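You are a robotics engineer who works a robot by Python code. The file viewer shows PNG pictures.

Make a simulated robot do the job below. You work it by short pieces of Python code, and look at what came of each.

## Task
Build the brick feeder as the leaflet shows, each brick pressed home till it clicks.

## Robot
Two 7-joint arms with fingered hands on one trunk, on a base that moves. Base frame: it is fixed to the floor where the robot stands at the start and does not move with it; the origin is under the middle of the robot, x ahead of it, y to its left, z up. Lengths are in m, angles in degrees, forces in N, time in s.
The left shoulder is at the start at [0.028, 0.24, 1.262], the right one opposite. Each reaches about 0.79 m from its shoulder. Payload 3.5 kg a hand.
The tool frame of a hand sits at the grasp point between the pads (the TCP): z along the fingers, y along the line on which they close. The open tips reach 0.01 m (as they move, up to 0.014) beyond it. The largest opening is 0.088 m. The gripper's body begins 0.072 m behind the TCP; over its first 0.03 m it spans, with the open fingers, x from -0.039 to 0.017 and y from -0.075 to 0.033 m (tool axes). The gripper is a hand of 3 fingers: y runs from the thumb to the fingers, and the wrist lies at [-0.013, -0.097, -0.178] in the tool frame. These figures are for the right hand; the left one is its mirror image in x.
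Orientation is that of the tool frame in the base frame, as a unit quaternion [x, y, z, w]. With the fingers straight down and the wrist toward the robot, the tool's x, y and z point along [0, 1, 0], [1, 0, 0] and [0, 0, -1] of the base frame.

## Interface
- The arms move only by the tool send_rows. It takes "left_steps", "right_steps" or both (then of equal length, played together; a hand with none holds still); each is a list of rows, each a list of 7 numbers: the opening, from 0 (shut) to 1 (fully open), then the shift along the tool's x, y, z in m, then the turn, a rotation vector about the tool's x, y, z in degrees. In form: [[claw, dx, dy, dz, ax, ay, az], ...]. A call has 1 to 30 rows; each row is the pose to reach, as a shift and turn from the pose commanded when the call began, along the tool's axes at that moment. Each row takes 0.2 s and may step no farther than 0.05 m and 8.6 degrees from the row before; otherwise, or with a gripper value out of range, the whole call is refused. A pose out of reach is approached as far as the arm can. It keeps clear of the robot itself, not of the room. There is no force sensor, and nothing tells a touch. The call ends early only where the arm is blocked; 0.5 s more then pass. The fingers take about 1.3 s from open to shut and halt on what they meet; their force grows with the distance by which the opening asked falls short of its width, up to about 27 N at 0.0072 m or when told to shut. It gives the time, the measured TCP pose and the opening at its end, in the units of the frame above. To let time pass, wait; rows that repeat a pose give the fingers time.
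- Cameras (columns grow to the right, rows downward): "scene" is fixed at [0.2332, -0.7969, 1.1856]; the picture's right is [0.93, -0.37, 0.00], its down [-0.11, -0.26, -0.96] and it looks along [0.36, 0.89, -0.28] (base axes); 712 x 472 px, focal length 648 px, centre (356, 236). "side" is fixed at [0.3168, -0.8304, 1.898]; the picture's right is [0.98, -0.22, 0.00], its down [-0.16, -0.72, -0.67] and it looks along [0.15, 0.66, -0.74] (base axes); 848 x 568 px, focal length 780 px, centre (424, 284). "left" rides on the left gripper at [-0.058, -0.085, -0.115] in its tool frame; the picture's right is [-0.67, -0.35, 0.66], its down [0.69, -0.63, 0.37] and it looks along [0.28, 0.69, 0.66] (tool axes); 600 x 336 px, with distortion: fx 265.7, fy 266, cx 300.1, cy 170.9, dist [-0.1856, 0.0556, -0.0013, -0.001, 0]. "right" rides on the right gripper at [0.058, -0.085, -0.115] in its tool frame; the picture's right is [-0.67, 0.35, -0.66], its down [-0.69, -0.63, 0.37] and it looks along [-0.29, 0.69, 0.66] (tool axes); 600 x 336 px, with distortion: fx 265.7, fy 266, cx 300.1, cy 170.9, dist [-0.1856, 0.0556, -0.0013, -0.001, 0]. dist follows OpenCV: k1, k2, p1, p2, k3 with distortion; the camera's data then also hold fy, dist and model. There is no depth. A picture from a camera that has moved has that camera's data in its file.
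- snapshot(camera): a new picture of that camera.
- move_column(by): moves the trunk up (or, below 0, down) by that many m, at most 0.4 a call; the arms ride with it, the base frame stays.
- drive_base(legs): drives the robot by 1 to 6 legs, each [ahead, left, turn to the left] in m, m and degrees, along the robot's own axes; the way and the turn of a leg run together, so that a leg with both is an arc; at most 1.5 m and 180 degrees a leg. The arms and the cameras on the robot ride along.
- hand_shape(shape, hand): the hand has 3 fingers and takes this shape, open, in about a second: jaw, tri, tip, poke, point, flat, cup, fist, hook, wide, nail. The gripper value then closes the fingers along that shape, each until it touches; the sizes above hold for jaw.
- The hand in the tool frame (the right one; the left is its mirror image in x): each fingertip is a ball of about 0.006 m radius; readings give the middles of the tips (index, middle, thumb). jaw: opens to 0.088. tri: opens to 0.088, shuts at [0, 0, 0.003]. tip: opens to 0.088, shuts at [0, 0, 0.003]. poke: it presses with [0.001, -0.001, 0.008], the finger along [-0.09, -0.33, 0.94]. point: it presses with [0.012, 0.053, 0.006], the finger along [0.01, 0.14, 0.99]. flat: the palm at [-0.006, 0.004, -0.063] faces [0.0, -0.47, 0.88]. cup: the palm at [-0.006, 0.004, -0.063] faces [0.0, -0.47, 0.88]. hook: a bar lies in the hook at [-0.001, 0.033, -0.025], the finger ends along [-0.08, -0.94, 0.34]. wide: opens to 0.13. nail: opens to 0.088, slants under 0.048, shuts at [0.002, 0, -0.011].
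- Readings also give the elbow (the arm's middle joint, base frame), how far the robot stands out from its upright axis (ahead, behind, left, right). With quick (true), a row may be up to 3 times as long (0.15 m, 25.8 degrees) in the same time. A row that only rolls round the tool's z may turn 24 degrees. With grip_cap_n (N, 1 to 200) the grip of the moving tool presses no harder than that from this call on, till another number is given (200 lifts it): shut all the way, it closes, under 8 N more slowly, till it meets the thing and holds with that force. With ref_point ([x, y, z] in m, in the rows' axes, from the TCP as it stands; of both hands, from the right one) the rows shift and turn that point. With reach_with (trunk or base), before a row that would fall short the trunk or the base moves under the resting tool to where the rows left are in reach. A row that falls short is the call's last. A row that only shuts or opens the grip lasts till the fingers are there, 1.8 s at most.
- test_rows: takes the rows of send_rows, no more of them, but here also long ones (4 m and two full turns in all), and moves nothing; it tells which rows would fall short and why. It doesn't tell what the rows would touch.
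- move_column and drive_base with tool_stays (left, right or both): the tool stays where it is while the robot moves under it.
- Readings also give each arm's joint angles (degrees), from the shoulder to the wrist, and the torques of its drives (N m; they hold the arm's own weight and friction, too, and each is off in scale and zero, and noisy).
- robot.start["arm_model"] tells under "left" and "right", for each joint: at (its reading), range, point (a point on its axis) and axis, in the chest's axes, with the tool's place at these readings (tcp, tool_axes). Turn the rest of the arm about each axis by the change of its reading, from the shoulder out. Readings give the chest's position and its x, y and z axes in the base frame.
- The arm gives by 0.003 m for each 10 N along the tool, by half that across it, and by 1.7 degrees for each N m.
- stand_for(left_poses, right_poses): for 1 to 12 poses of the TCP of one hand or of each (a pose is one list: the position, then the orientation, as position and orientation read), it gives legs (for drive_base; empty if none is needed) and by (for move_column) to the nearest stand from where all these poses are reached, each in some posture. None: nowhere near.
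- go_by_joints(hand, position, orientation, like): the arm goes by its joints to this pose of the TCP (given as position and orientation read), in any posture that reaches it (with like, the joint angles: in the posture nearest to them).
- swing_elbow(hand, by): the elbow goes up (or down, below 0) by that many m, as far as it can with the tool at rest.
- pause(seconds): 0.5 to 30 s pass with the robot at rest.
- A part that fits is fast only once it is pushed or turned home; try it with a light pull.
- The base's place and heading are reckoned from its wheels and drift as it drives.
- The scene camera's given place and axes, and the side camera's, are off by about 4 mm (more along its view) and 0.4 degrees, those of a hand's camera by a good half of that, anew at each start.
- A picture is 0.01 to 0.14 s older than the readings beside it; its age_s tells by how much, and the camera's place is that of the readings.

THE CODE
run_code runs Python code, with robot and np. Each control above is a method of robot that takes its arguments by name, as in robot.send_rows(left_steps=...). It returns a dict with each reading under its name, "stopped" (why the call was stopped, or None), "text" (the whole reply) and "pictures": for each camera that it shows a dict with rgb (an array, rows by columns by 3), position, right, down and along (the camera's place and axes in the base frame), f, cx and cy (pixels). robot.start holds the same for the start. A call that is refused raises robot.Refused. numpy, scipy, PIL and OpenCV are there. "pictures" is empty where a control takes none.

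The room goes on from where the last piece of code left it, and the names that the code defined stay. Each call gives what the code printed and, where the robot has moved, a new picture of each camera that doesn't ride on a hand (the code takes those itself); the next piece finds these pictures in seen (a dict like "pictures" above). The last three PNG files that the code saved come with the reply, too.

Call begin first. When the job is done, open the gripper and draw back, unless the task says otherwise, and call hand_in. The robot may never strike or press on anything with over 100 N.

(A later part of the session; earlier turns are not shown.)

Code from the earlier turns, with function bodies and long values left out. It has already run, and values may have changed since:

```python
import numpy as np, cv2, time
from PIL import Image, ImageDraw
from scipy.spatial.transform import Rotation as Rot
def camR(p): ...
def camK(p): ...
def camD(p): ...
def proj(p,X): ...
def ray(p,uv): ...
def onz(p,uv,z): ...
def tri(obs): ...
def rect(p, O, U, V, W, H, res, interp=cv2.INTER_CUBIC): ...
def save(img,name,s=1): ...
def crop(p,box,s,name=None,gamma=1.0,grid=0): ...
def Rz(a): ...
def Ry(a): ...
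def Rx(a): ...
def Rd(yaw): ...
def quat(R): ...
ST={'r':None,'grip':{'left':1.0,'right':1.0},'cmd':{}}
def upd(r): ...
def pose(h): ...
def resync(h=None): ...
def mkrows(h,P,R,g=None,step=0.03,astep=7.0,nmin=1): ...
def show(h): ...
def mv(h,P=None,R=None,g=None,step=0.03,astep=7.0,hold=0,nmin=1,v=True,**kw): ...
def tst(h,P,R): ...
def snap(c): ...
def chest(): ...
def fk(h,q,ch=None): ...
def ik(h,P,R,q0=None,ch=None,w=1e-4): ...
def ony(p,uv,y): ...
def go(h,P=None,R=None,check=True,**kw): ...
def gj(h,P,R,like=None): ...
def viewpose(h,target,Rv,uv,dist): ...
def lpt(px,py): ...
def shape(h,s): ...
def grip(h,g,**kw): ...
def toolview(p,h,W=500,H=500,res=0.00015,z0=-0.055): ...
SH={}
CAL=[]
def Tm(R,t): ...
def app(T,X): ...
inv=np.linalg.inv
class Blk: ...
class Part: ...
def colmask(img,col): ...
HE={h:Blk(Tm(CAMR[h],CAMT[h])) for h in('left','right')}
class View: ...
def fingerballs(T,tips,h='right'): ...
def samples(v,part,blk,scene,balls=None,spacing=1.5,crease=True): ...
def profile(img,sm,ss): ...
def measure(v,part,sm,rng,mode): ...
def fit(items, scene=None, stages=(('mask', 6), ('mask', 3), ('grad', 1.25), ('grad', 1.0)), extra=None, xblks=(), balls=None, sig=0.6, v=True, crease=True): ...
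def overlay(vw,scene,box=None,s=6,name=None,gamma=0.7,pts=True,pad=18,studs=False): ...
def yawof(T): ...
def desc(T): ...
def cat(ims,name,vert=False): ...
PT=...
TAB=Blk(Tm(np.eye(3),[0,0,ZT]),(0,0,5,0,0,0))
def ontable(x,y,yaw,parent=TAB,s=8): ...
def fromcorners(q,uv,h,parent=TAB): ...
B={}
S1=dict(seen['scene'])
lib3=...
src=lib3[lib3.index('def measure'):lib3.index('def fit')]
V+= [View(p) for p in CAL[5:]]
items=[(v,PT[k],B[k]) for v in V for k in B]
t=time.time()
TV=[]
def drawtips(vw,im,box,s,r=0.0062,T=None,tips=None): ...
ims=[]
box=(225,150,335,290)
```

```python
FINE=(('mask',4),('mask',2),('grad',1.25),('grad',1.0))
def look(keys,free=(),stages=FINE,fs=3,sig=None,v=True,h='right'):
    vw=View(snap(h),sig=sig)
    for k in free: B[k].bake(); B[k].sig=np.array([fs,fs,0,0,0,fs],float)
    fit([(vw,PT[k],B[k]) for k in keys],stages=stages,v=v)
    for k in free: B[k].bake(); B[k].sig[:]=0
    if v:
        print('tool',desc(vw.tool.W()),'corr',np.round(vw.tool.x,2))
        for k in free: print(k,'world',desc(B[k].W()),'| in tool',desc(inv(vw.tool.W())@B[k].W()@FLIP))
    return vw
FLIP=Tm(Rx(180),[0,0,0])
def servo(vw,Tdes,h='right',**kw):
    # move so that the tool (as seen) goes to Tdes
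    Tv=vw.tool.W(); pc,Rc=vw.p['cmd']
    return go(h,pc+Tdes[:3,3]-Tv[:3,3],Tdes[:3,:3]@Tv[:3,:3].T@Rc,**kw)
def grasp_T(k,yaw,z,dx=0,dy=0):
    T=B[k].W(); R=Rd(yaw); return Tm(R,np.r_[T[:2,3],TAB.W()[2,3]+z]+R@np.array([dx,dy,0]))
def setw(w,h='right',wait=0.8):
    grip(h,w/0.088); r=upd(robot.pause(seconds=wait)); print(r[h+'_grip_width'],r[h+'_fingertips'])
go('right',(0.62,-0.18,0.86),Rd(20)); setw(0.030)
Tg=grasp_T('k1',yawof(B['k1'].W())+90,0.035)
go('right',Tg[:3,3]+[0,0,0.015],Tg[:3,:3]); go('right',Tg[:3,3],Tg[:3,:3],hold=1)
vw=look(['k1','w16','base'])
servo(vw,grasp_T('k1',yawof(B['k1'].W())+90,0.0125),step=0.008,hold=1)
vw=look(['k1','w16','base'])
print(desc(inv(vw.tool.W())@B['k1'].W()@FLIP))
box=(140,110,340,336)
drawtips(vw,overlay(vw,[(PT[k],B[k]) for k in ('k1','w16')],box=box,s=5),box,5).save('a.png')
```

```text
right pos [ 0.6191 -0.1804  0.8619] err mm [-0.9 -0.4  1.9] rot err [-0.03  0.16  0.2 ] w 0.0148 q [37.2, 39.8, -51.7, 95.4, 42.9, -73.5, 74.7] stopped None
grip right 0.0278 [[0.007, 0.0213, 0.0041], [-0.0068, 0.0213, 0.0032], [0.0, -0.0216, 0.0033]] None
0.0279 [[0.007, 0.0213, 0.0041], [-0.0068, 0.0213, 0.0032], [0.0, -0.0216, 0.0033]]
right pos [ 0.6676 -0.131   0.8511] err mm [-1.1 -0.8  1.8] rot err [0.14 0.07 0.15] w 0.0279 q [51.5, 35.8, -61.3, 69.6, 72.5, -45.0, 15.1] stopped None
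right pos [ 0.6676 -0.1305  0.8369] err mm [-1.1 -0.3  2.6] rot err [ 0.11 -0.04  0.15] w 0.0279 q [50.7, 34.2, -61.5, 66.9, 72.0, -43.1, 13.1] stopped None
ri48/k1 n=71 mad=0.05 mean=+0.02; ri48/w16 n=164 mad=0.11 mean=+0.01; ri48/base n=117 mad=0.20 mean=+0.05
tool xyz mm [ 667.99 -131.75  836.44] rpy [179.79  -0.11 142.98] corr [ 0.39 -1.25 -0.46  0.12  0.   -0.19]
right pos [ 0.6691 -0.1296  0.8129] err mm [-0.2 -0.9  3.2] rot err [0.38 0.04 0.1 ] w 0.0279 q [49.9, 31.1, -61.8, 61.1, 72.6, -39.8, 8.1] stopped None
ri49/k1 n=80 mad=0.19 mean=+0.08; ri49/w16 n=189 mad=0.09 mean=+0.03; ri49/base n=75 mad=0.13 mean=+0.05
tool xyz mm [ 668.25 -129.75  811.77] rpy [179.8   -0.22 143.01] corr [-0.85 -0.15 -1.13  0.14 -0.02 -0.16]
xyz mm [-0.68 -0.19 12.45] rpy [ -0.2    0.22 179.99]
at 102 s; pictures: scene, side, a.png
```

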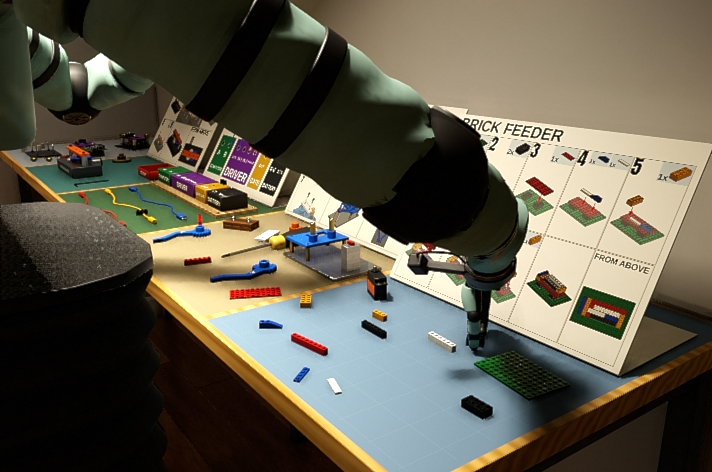

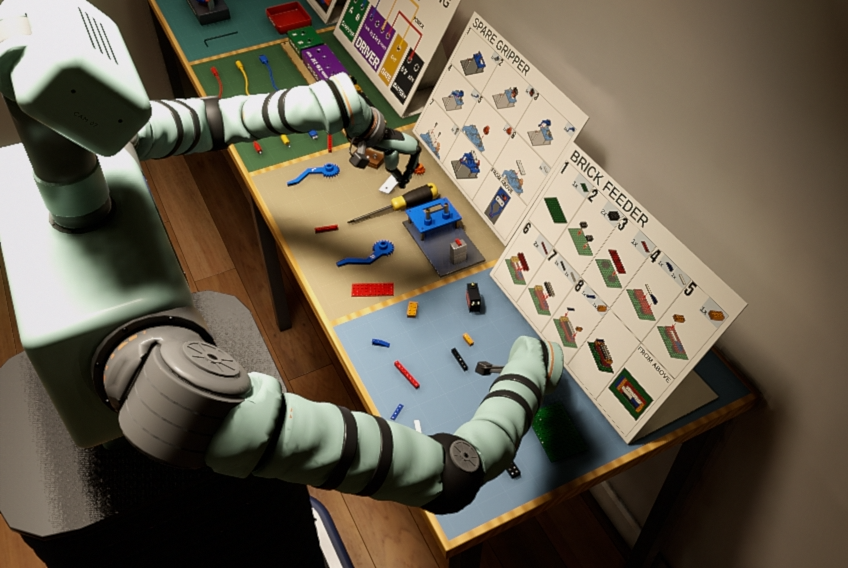

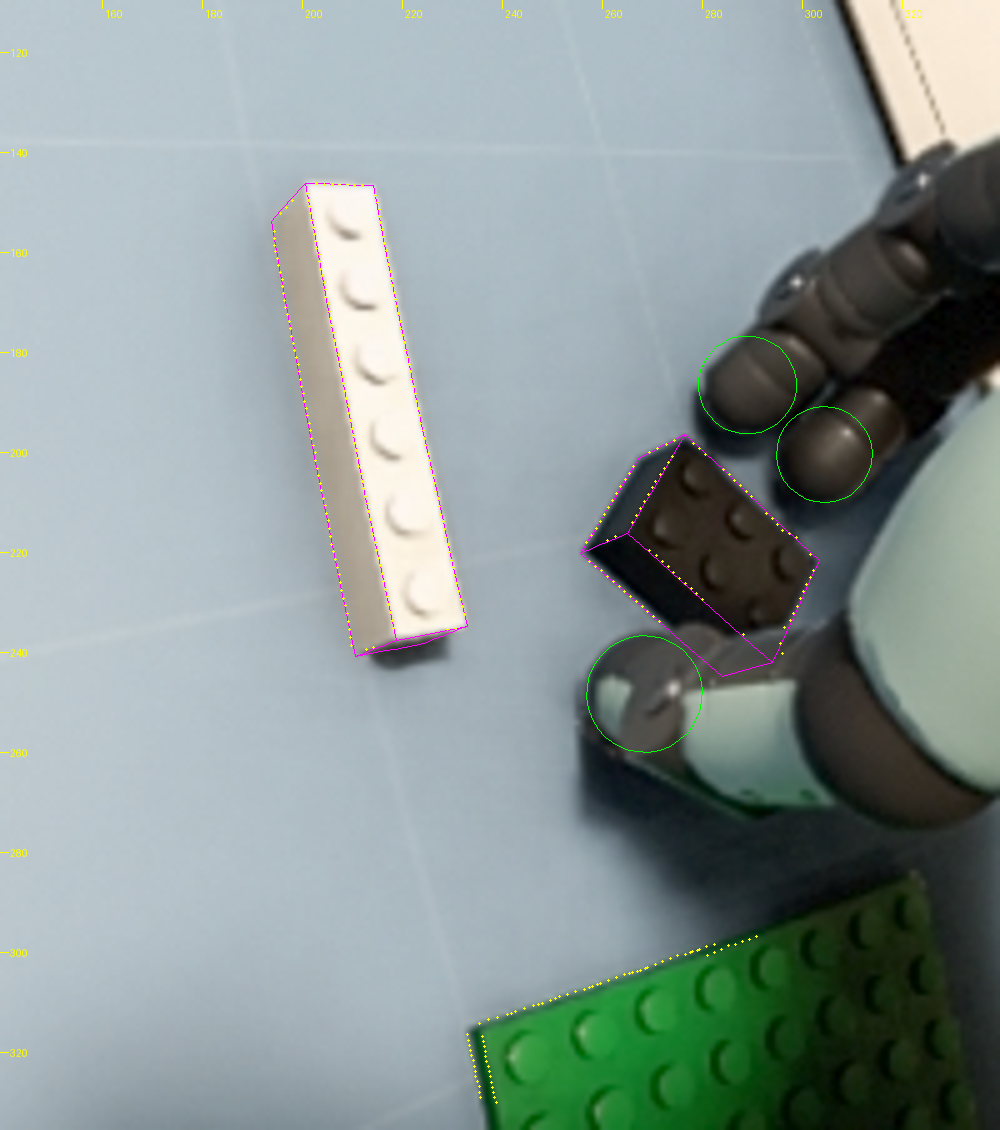

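```python
def rel(d,h='right',**kw):
    kw.setdefault('v',False); return go(h,ST['cmd'][h][0]+np.array(d,float)*1e-3,check=False,**kw)
rel([0,0,-1.3],hold=1)
vw0=look(['k1','w16','base'])
grip('right',0.0,grip_cap_n=6); r=upd(robot.pause(seconds=0.6)); print(r['right_grip_width'],r['right_fingertips'])
vw1=look(['k1','w16','base'],free=['k1'])
H={}
def tohand(k,vw):
    H[k]=inv(vw.tool.W())@B[k].W()
tohand('k1',vw1)
rel([0,0,20],step=0.008,hold=1)
def lookheld(k,keys,hs=(1.5,1.5,0.5,3,3,3),stages=FINE,v=True,h='right',**kw):
    vw=View(snap(h)); hb=Blk(H[k],hs,parent=vw.tool)
    fit([(vw,PT[j],B[j]) for j in keys]+[(vw,PT[k],hb)],stages=stages,v=v,**kw)
    if v: print('tool',desc(vw.tool.W()),'corr',np.round(vw.tool.x,2),'\nheld',desc(hb.T()@FLIP),'d',np.round(hb.x,2),'sd',np.round(hb.sd,2))
    return vw,hb
vw2,hb=lookheld('k1',['w16','base'])
box=(230,160,330,280)
cat([drawtips(v_,overlay(v_,[(PT['k1'],b_)],box=box,s=6,gamma=0.6),box,6) for v_,b_ in ((vw1,B['k1']),(vw2,hb))],'a.png')
print(ST['r']['right_grip_width'],ST['r']['right_fingertips'])
```

```text
ri50/k1 n=82 mad=0.21 mean=+0.03; ri50/w16 n=189 mad=0.09 mean=+0.01; ri50/base n=74 mad=0.14 mean=+0.04
tool xyz mm [ 668.28 -129.79  810.94] rpy [179.81  -0.21 143.  ] corr [ 0.68 -0.59 -0.86  0.13 -0.02 -0.16]
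grip right 0.0106 [[0.0068, 0.011, 0.004], [-0.0069, 0.0118, 0.0029], [-0.0004, -0.0135, 0.0029]] None
0.0112 [[0.0074, 0.0098, 0.0019], [-0.0069, 0.0118, 0.0029], [-0.0004, -0.0135, 0.0029]]
ri51/k1 n=37 mad=0.11 mean=-0.01; ri51/w16 n=187 mad=0.09 mean=-0.01; ri51/base n=86 mad=0.12 mean=+0.02
tool xyz mm [ 668.19 -129.75  810.71] rpy [179.88  -0.23 143.01] corr [ 0.59 -0.55 -1.09  0.08  0.04 -0.16]
k1 world xyz mm [ 668.64 -130.49  799.32] rpy [  0.     0.   -33.11] | in tool xyz mm [-0.85 -0.34 11.39] rpy [ -0.13   0.22 176.12]
ri52/w16 n=171 mad=0.12 mean=-0.08; ri52/base n=125 mad=0.18 mean=+0.00; ri52/k1 n=4 mad=0.44 mean=+0.17
tool xyz mm [ 668.25 -130.38  830.48] rpy [179.93  -0.13 142.93] corr [-0.15 -0.48  0.58  0.03  0.1   0.02] 
held xyz mm [-0.35 -0.38 11.41] rpy [ -0.14   0.38 176.1 ] d [ 0.5  -0.04  0.02 -0.   -0.17 -0.02] sd [0.59 1.5  0.5  3.   2.96 2.99]
0.0001 [[0.0083, 0.0037, 0.0048], [-0.0074, 0.006, 0.0041], [0.0, -0.0068, 0.0026]]
at 105 s; pictures: scene, side, a.png
```

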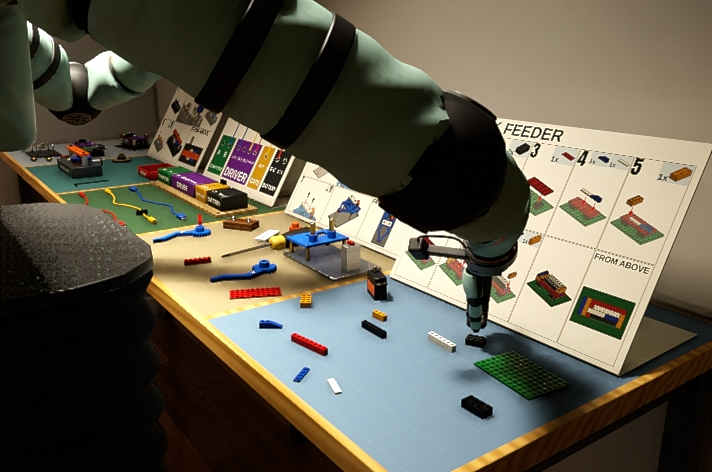

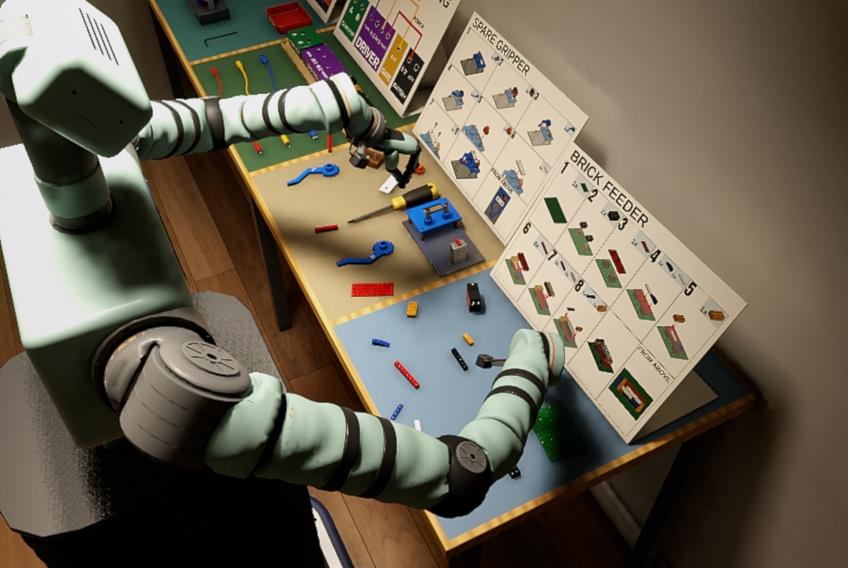

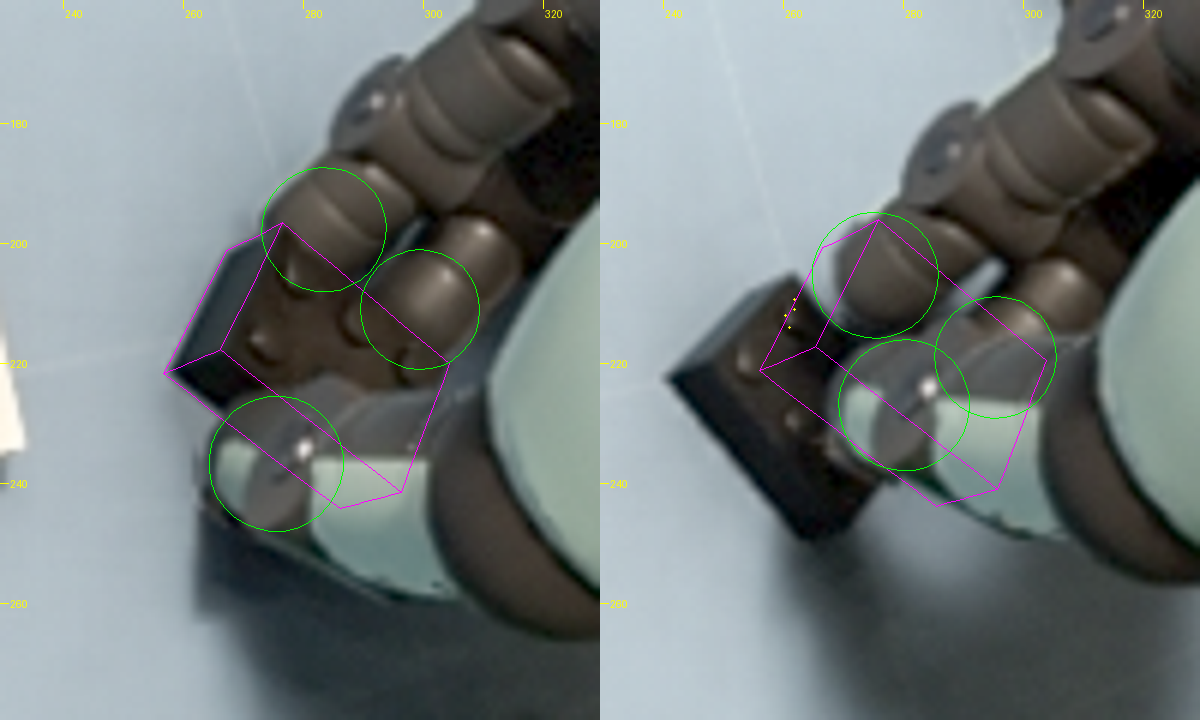

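```python
setw(0.030)
vw=look(['k1','w16','base'],free=['k1'],stages=(('mask',8),)+FINE)
Tg=grasp_T('k1',yawof(B['k1'].W())+90,0.0125)
servo(vw,Tg,step=0.008,hold=1)
def Jz(h='right'):
    q=ST['r'][h+'_joint angles']; p,R,pts,axs=fk(h,q); return np.cross(axs,p-pts)
TV=[]
for i in range(7):
    vw=look(['k1','w16','base'],v=False,stages=FINE[1:]); TV.append(vw); r=ST['r']
    print(round(ST['cmd']['right'][0][2]*1000,1),'read',r['right_position'][2],'vis',desc(vw.tool.W()),np.array(r['right_fingertips'])[:,1:].ravel()*1000,r['right_joint torques'])
    if i<6: rel([0,0,-1],hold=1)
print(Jz()[:,2])
box=(230,160,330,280)
cat([drawtips(v_,overlay(v_,[(PT['k1'],B['k1'])],box=box,s=6,gamma=0.6),box,6) for v_ in (TV[0],TV[3],TV[-1])],'a.png')
```

```text
grip right 0.0299 [[0.0073, 0.0211, 0.0036], [-0.0075, 0.0213, 0.0036], [-0.0001, -0.0205, 0.0015]] None
0.03 [[0.0073, 0.0211, 0.0036], [-0.0075, 0.0213, 0.0036], [-0.0001, -0.0205, 0.0015]]
ri53/k1 n=62 mad=0.10 mean=+0.03; ri53/w16 n=171 mad=0.12 mean=-0.06; ri53/base n=111 mad=0.21 mean=+0.03
tool xyz mm [ 668.21 -130.39  830.48] rpy [179.8   -0.17 143.01] corr [-0.29 -0.59  0.68  0.04  0.09 -0.01]
k1 world xyz mm [ 668.26 -130.76  799.32] rpy [  0.     0.   -46.99] | in tool xyz mm [-0.35 -0.37 31.16] rpy [  -0.17    0.2  -170.01]
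right pos [ 0.6694 -0.1291  0.8123] err mm [0.  0.  2.6] rot err [ 0.48 -0.1   0.26] w 0.0301 q [49.1, 31.0, -61.8, 64.7, 58.6, -42.6, 30.0] stopped None
809.7 read 0.8123 vis xyz mm [ 669.28 -129.17  811.56] rpy [179.96  -0.18 133.3 ] [ 21.1   3.6  21.3   3.6 -20.5   1.5] [12.39, 4.92, 4.58, 2.16, -0.06, 0.25, 0.02]
808.7 read 0.8116 vis xyz mm [ 669.05 -129.4   811.1 ] rpy [179.93  -0.1  133.33] [ 21.1   3.6  21.3   3.6 -20.5   1.5] [12.73, 4.25, 4.38, 2.1, 0.02, 0.29, -0.01]
807.7 read 0.8109 vis xyz mm [ 668.85 -129.49  810.27] rpy [179.95  -0.08 133.33] [ 21.1   3.6  21.3   3.6 -20.5   1.5] [12.61, 4.1, 4.41, 2.02, 0.02, 0.28, -0.01]
806.7 read 0.809 vis xyz mm [ 669.26 -128.71  808.26] rpy [179.99   0.04 133.33] [ 21.1   3.6  21.3   3.6 -20.5   1.5] [12.84, 4.37, 4.18, 1.87, 0.06, 0.28, -0.04]
805.7 read 0.8088 vis xyz mm [ 669.07 -128.72  808.1 ] rpy [-179.94    0.07  133.26] [ 21.1   3.6  21.3   3.6 -20.5   1.5] [11.45, 3.48, 3.11, 1.36, 0.14, 0.09, -0.07]
804.7 read 0.8098 vis xyz mm [ 669.3  -129.4   809.92] rpy [-179.99   -0.16  133.29] [ 20.5   4.2  21.3   3.6 -22.    2.6] [8.68, 4.81, 2.16, 0.78, -0.07, -0.26, -0.13]
803.7 read 0.8093 vis xyz mm [ 668.87 -129.68  809.23] rpy [-179.91   -0.16  133.29] [ 19.8   2.9  19.6   2.3 -22.4   1.9] [8.3, 4.8, 2.0, 0.59, -0.08, -0.28, -0.07]
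[ 0.5186  0.0415  0.2966  0.1763 -0.0062  0.081   0.0076]
at 112 s; pictures: scene, side, a.png
```

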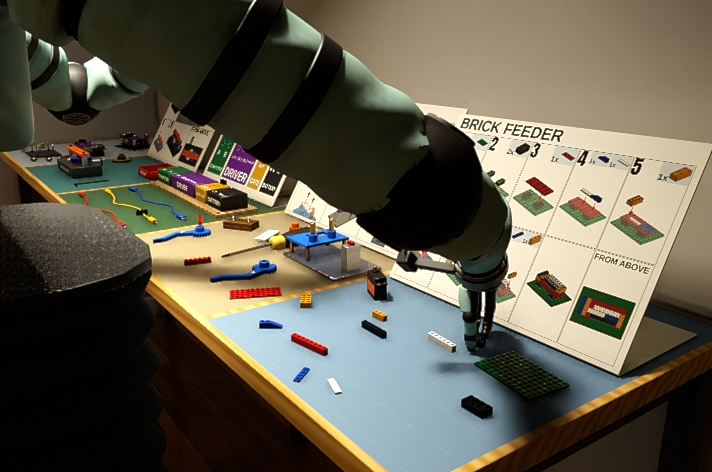

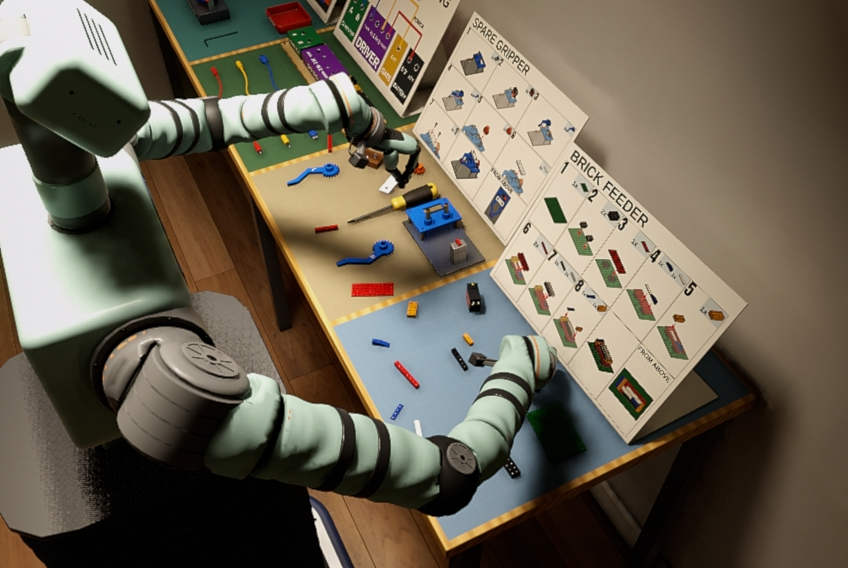

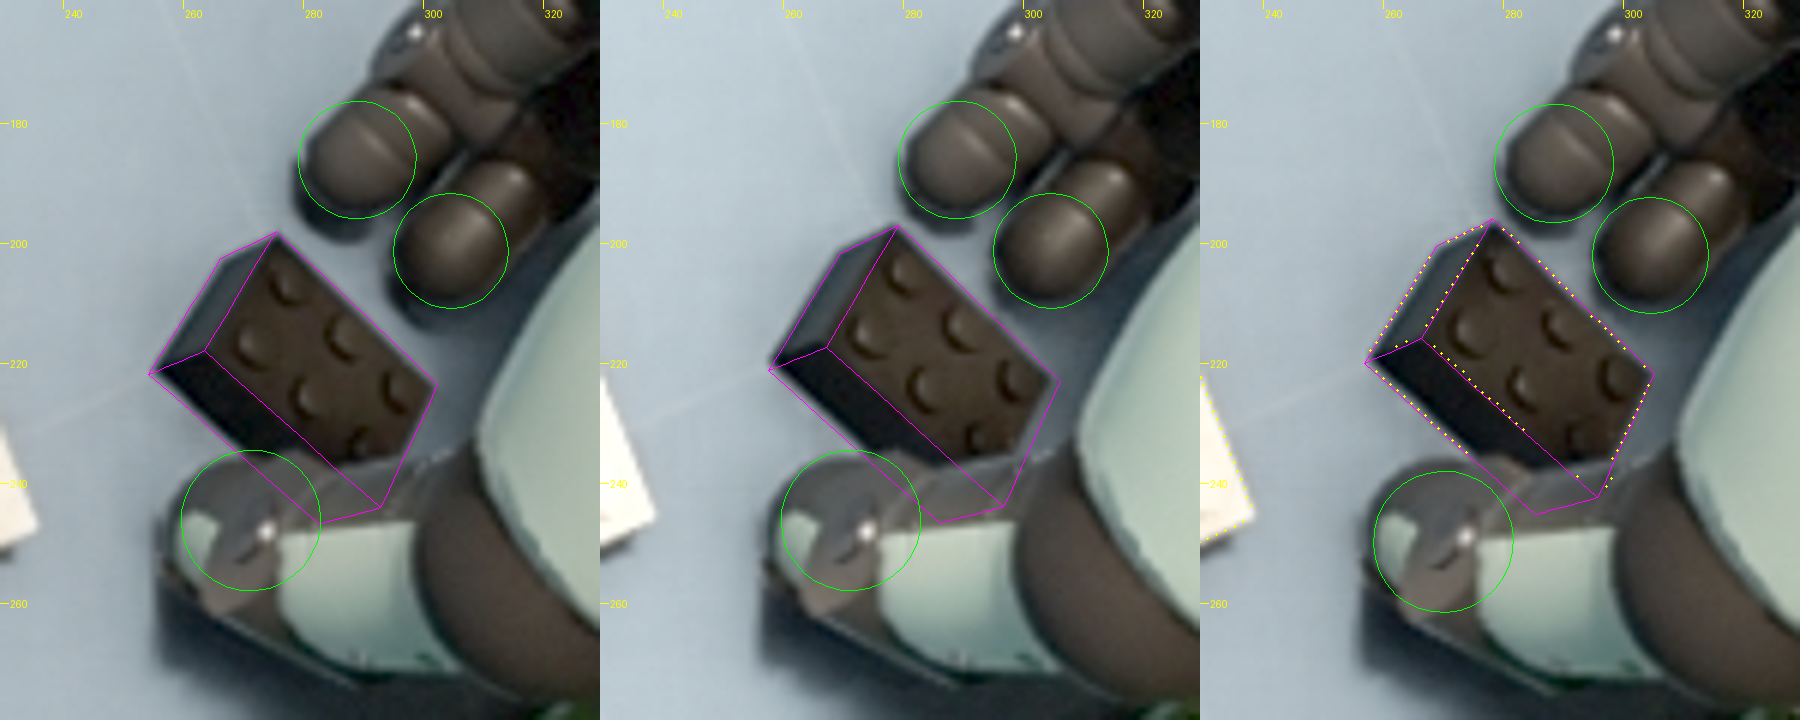

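```python
def tq(h='right'): return np.array(ST['r'][h+'_joint torques'],float)
TQS=np.array([0.35,0.35,0.15,0.12,0.06,0.05,0.05])
def fz(t0,h='right'):
    # upward force on the hand, from the torque change
    J=Jz(h)[:,2]; w=1/TQS**2
    return float(-(w*J*(tq(h)-t0)).sum()/(w*J*J).sum())
rel([0,0,3.0],hold=1)
print(ST['r']['right_position'],tq())
vw0=look(['k1','w16','base'],free=['k1'],fs=1.5)
grip('right',0.0,grip_cap_n=5); r=upd(robot.pause(seconds=0.6)); print(r['right_grip_width'],r['right_fingertips'],tq())
vw1=look(['k1','w16','base'],free=['k1'])
tohand('k1',vw1)
rel([0,0,16],step=0.008,hold=1)
vw2,hb=lookheld('k1',['w16','base'])
box=(230,160,330,280)
cat([drawtips(v_,overlay(v_,[(PT['k1'],b_)],box=box,s=6,gamma=0.6),box,6) for v_,b_ in ((vw1,B['k1']),(vw2,hb))],'a.png')
print(ST['r']['right_grip_width'],ST['r']['right_fingertips'])
```

```text
[0.6692, -0.1288, 0.81] [11.21  4.47  3.54  1.7  -0.06  0.15 -0.01]
ri61/k1 n=86 mad=0.11 mean=+0.10; ri61/w16 n=206 mad=0.08 mean=+0.01; ri61/base n=41 mad=0.07 mean=+0.06
tool xyz mm [ 668.74 -129.58  810.09] rpy [-179.71   -0.09  133.29] corr [-0.46 -0.78  0.09  0.14  0.03  0.06]
k1 world xyz mm [ 668.24 -130.67  799.32] rpy [  0.     0.   -47.78] | in tool xyz mm [-0.47 -1.05 10.78] rpy [   0.29    0.08 -178.93]
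grip right 0.0138 [[0.0071, 0.0154, 0.0037], [-0.0073, 0.0128, 0.0034], [-0.0005, -0.0143, 0.004]] None
0.0109 [[0.0073, 0.0123, 0.0047], [-0.0082, 0.011, 0.0038], [0.0002, -0.0131, 0.0031]] [11.13  4.48  3.41  1.26  0.01 -0.04 -0.07]
ri62/k1 n=36 mad=0.04 mean=+0.02; ri62/w16 n=206 mad=0.08 mean=+0.03; ri62/base n=56 mad=0.07 mean=+0.03
tool xyz mm [ 668.79 -129.21  810.14] rpy [-179.71    0.    133.26] corr [-0.41 -0.71  0.14  0.11  0.07  0.04]
k1 world xyz mm [ 669.13 -129.72  799.32] rpy [  0.     0.   -47.94] | in tool xyz mm [-0.6  -0.04 10.82] rpy [   0.29   -0.01 -178.8 ]
ri63/w16 n=188 mad=0.12 mean=-0.04; ri63/base n=71 mad=0.06 mean=+0.02; ri63/k1 n=19 mad=0.07 mean=+0.03
tool xyz mm [ 668.41 -130.77  824.76] rpy [-179.65    0.09  133.32] corr [-0.09 -0.37 -0.84  0.01  0.06 -0.01] 
held xyz mm [-0.55  0.38 10.82] rpy [  -0.      1.14 -178.89] d [ 0.05  0.42 -0.    0.32 -1.14 -0.09] sd [0.4  0.66 0.48 2.54 1.51 1.94]
0.0101 [[0.0073, 0.0123, 0.0047], [-0.0063, 0.0106, 0.0027], [0.0002, -0.0131, 0.0031]]
at 115 s; pictures: scene, side, a.png
```

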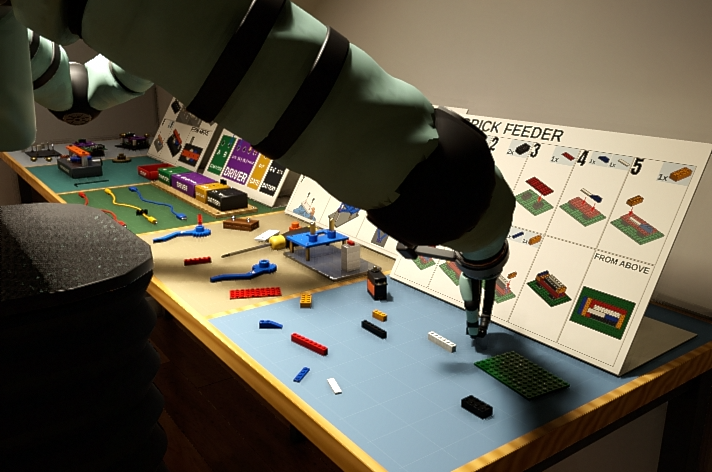

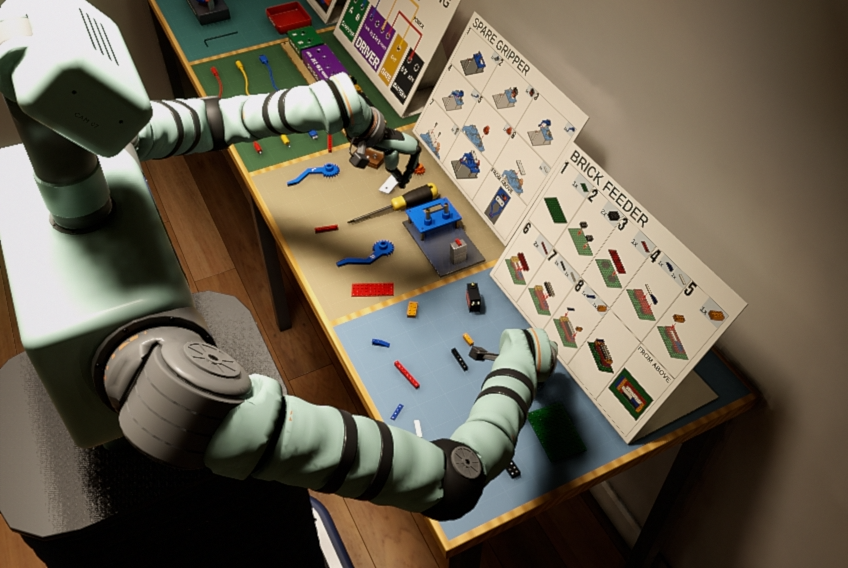

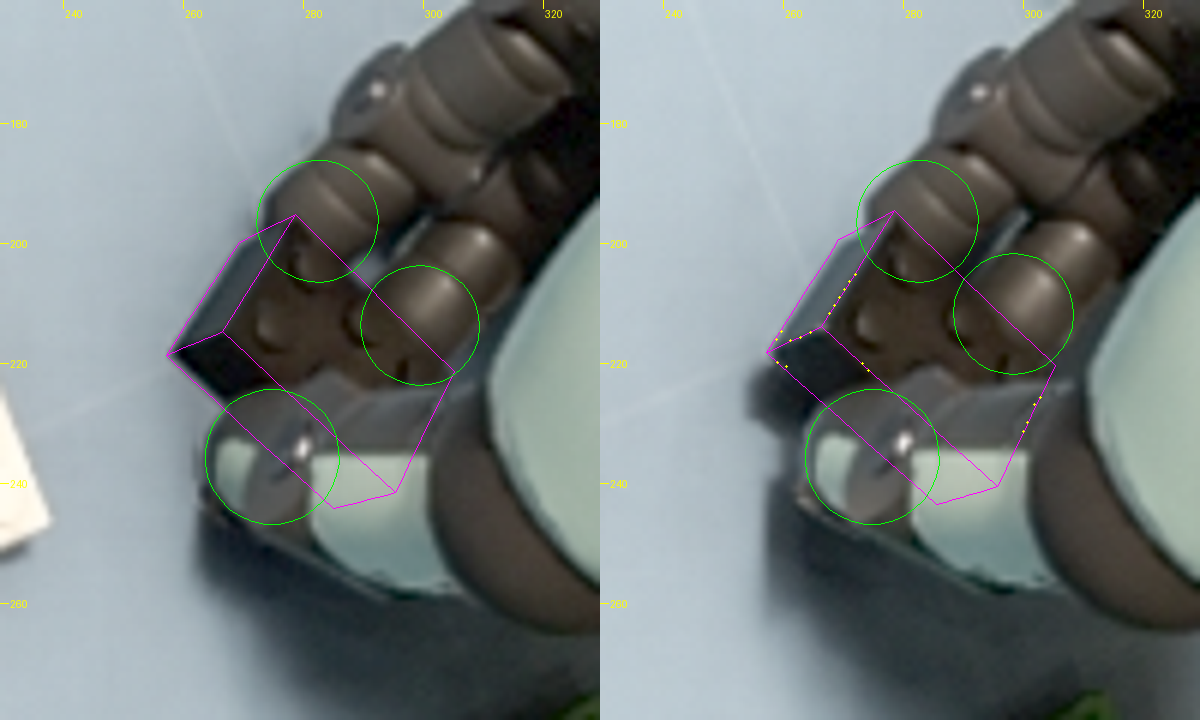

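```python
def slot(i0,i1,j0,j1,z,rot): return Tm(Rz(rot),[((i0+i1+1)/2-6)*0.008,((j0+j1+1)/2-4)*0.008,z*1e-3])
SLOT={'k1':slot(2,3,2,4,3.2,90),'k2':slot(8,9,2,4,3.2,90),'rp':slot(1,10,2,5,12.8,0),'tile':slot(3,6,3,3,16,0),'slope':slot(7,10,3,3,16,0),'o24':slot(1,2,2,5,16,90),
'r1':slot(3,10,2,2,16,0),'r2':slot(3,10,4,4,16,0),'k16':slot(4,9,2,2,25.6,0),'w16':slot(4,9,4,4,25.6,0),'bp':slot(1,1,2,5,25.6,90),'o13':slot(10,10,2,4,25.6,90)}
def toolyaw(T): return np.degrees(np.arctan2(T[1,1],T[0,1]))
def pickslot(k,Hk,yaw):
    best=min((0,180),key=lambda a:abs((toolyaw(B['base'].W()@SLOT[k]@Tm(Rz(a),[0,0,0])@inv(Hk))-yaw+180)%360-180))
    SLOT[k]=SLOT[k]@Tm(Rz(best),[0,0,0]); return best
def placeT(k,Hk,dz,d=(0,0)):
    return B['base'].W()@Tm(np.eye(3),[d[0]*1e-3,d[1]*1e-3,dz*1e-3])@SLOT[k]@inv(Hk)
def offs(k,Tw):
    Tb=inv(B['base'].W())@Tw
    return np.r_[(Tb[:3,3]-SLOT[k][:3,3])*1000,Rot.from_matrix(Tb[:3,:3]@SLOT[k][:3,:3].T).as_rotvec(degrees=True)]
H['k1'][:3,3]+=np.array([0,0.0003,0])
print(pickslot('k1',H['k1'],97))
T=placeT('k1',H['k1'],25); print(desc(T),toolyaw(T))
go('right',T[:3,3]-[0,0,0.002],T[:3,:3],step=0.02,astep=6)
T=placeT('k1',H['k1'],9); go('right',T[:3,3]-[0,0,0.002],T[:3,:3],step=0.008,hold=1)
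vw,hb=lookheld('k1',['base','w16','k24'])
print('offs',offs('k1',hb.W())); print(ST['r']['right_grip_width'],ST['r']['right_fingertips'])
box=(170,110,340,300)
overlay(vw,[(PT['k1'],hb),(PT['base'],B['base'])],box=box,s=6,gamma=0.6).save('a.png')
ps=snap('scene'); crop(ps,(450,310,590,420),8,'b.png',gamma=0.6)
```

```text
0
xyz mm [ 666.81 -198.92  838.34] rpy [-179.71    0.   -170.95] 99.04808780320059
right pos [ 0.6666 -0.1997  0.8371] err mm [-0.2 -0.8  0.8] rot err [0.17 0.04 0.24] w 0.0101 q [52.8, 31.6, -49.9, 42.7, 121.5, -75.6, -62.3] stopped None
right pos [ 0.667  -0.1983  0.8217] err mm [0.2 0.6 1.4] rot err [0.05 0.14 0.01] w 0.0101 q [53.0, 28.8, -49.2, 37.0, 121.3, -75.3, -66.1] stopped None
ri64/base n=183 mad=0.08 mean=+0.00; ri64/w16 n=70 mad=0.08 mean=-0.04; ri64/k24 n=6 mad=0.65 mean=-0.29; ri64/k1 n=25 mad=0.29 mean=+0.04
tool xyz mm [ 666.58 -199.01  820.82] rpy [-179.75   -0.1  -171.08] corr [-0.42 -0.71 -0.88 -0.02 -0.04 -0.14] 
held xyz mm [-0.61 -0.2  10.86] rpy [   0.16    0.57 -178.82] d [-0.   -0.46  0.04  0.14 -0.58 -0.02] sd [0.29 0.69 0.48 2.76 2.39 1.7 ]
offs [ 0.5188 -0.2463  7.4449  0.4818 -0.0883 -0.1047]
0.0101 [[0.0073, 0.0123, 0.0047], [-0.0063, 0.0106, 0.0027], [0.0002, -0.0131, 0.0031]]
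at 118 s; pictures: scene, side, a.png, b.png
```

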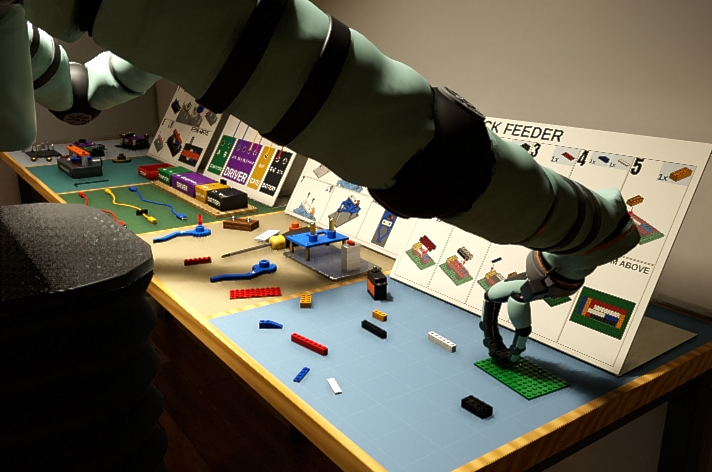

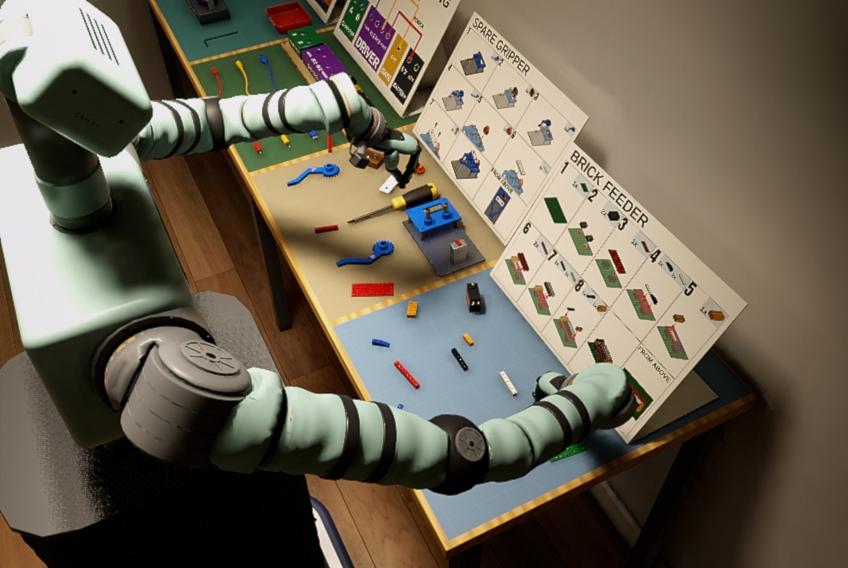

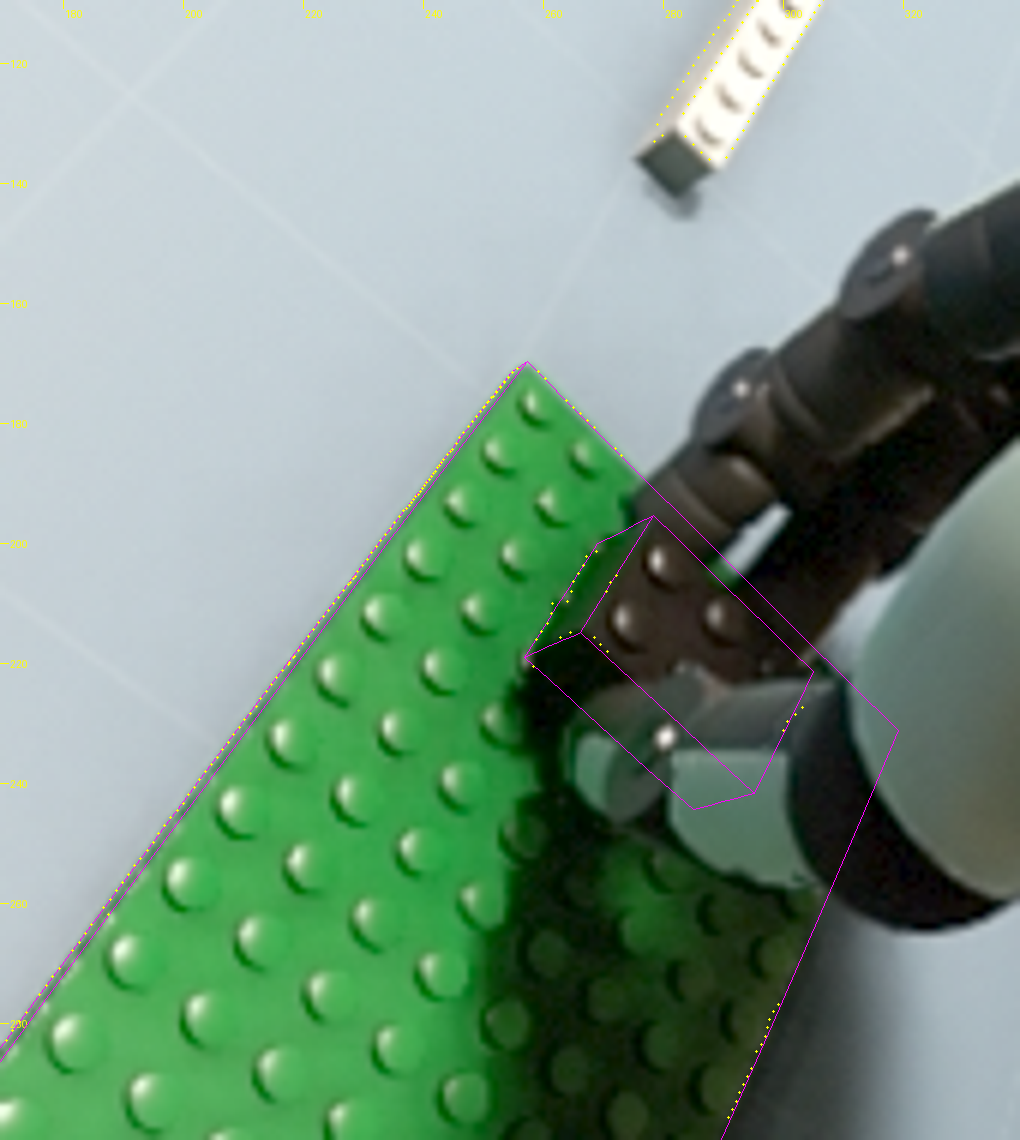

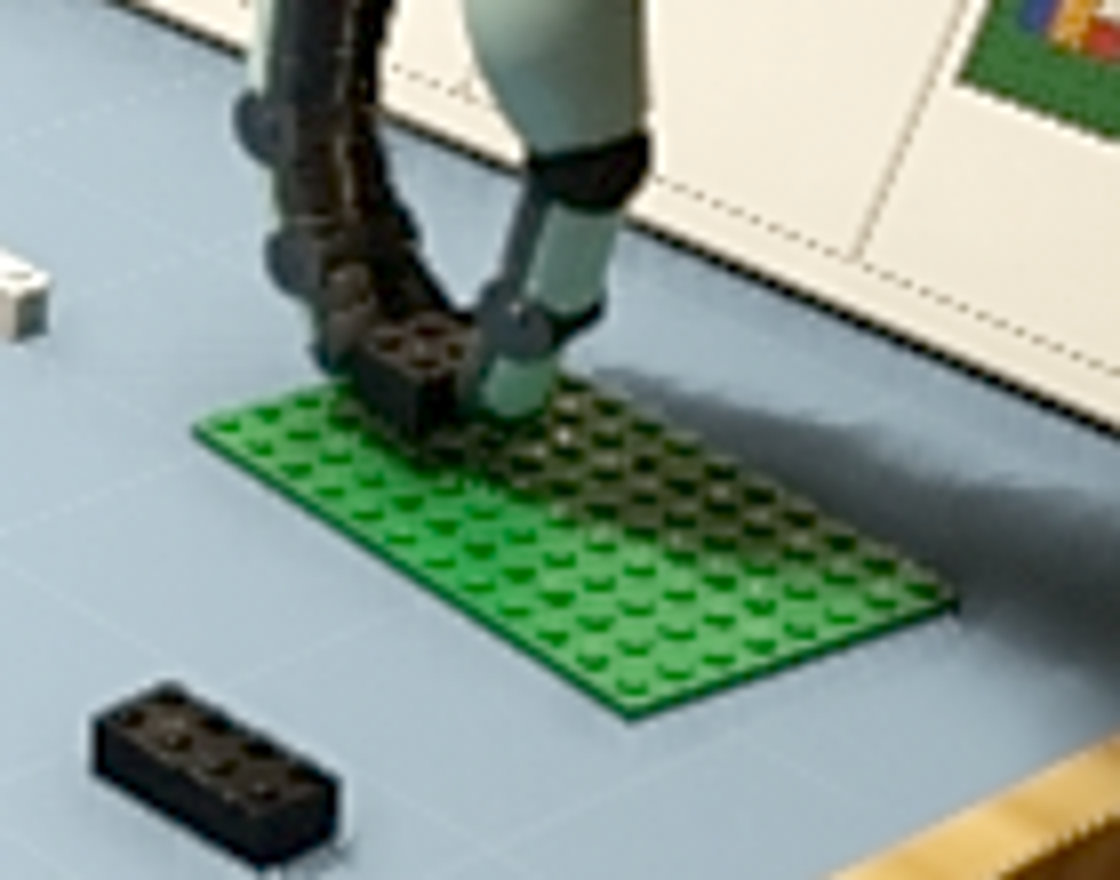

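```python
H['k1'][:3,3]+=np.array([0,-0.0002,0])
servo(vw,placeT('k1',H['k1'],3.5),step=0.004,hold=1,v=False)
vw,hb=lookheld('k1',['base','w16'],stages=FINE[1:],v=False)
print('offs',offs('k1',hb.W()),offs('k1',vw.tool.W()@H['k1']),tq())
o=offs('k1',vw.tool.W()@H['k1'])
d=B['base'].W()[:3,:3]@np.array([-o[0],-o[1],0]); t0=tq()
rel(d+[0,0,-0.8],hold=1)
VS=[]
for i in range(5):
    vw,hb=lookheld('k1',['base','w16'],stages=FINE[1:],v=False); VS.append((vw,hb))
    F=fz(t0)
    print(round(ST['cmd']['right'][0][2]*1000,1),'offs',offs('k1',hb.W()),offs('k1',vw.tool.W()@H['k1'])[:3],'F',round(F,1),ST['r']['right_grip_width'])
    if F>3: break
    rel([0,0,-0.8],hold=1)
box=(230,170,320,260)
cat([overlay(v_,[(PT['k1'],b_)],box=box,s=6,gamma=0.6) for v_,b_ in (VS[0],VS[-1])],'a.png')
ps=snap('scene'); crop(ps,(450,310,590,420),8,'b.png',gamma=0.6)
```

```text
offs [-0.0116  0.029   3.4023  0.1442 -0.2091 -0.2778] [ 0.1146  0.032   3.402  -0.0678  0.0522 -0.051 ] [14.13  6.13  2.6   2.08  0.3   0.2   0.03]
815.6 offs [-1.017  -0.5647  2.995   0.0637 -0.1261 -0.3032] [-0.8919 -0.5555  2.9972] F 0.2 0.0101
814.8 offs [ 1.5606 -0.4768  2.6887 -0.0237 -0.1382 -0.4792] [ 1.6658 -0.4514  2.6916] F -0.0 0.0101
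814.0 offs [ 0.5475 -0.209   2.2301 -0.0032 -0.2025 -0.4796] [ 0.6618 -0.1979  2.2282] F 0.3 0.0101
813.2 offs [ 1.3926 -0.1876  2.3849 -0.0745  0.0131 -0.3001] [ 1.5463 -0.1645  2.3848] F 1.6 0.0101
812.4 offs [-0.2969 -0.1125  0.9719 -0.0254  0.3315 -1.3194] [-0.1642  0.1304  0.9674] F 4.5 0.0099
at 121 s; pictures: scene, side, a.png, b.png
```

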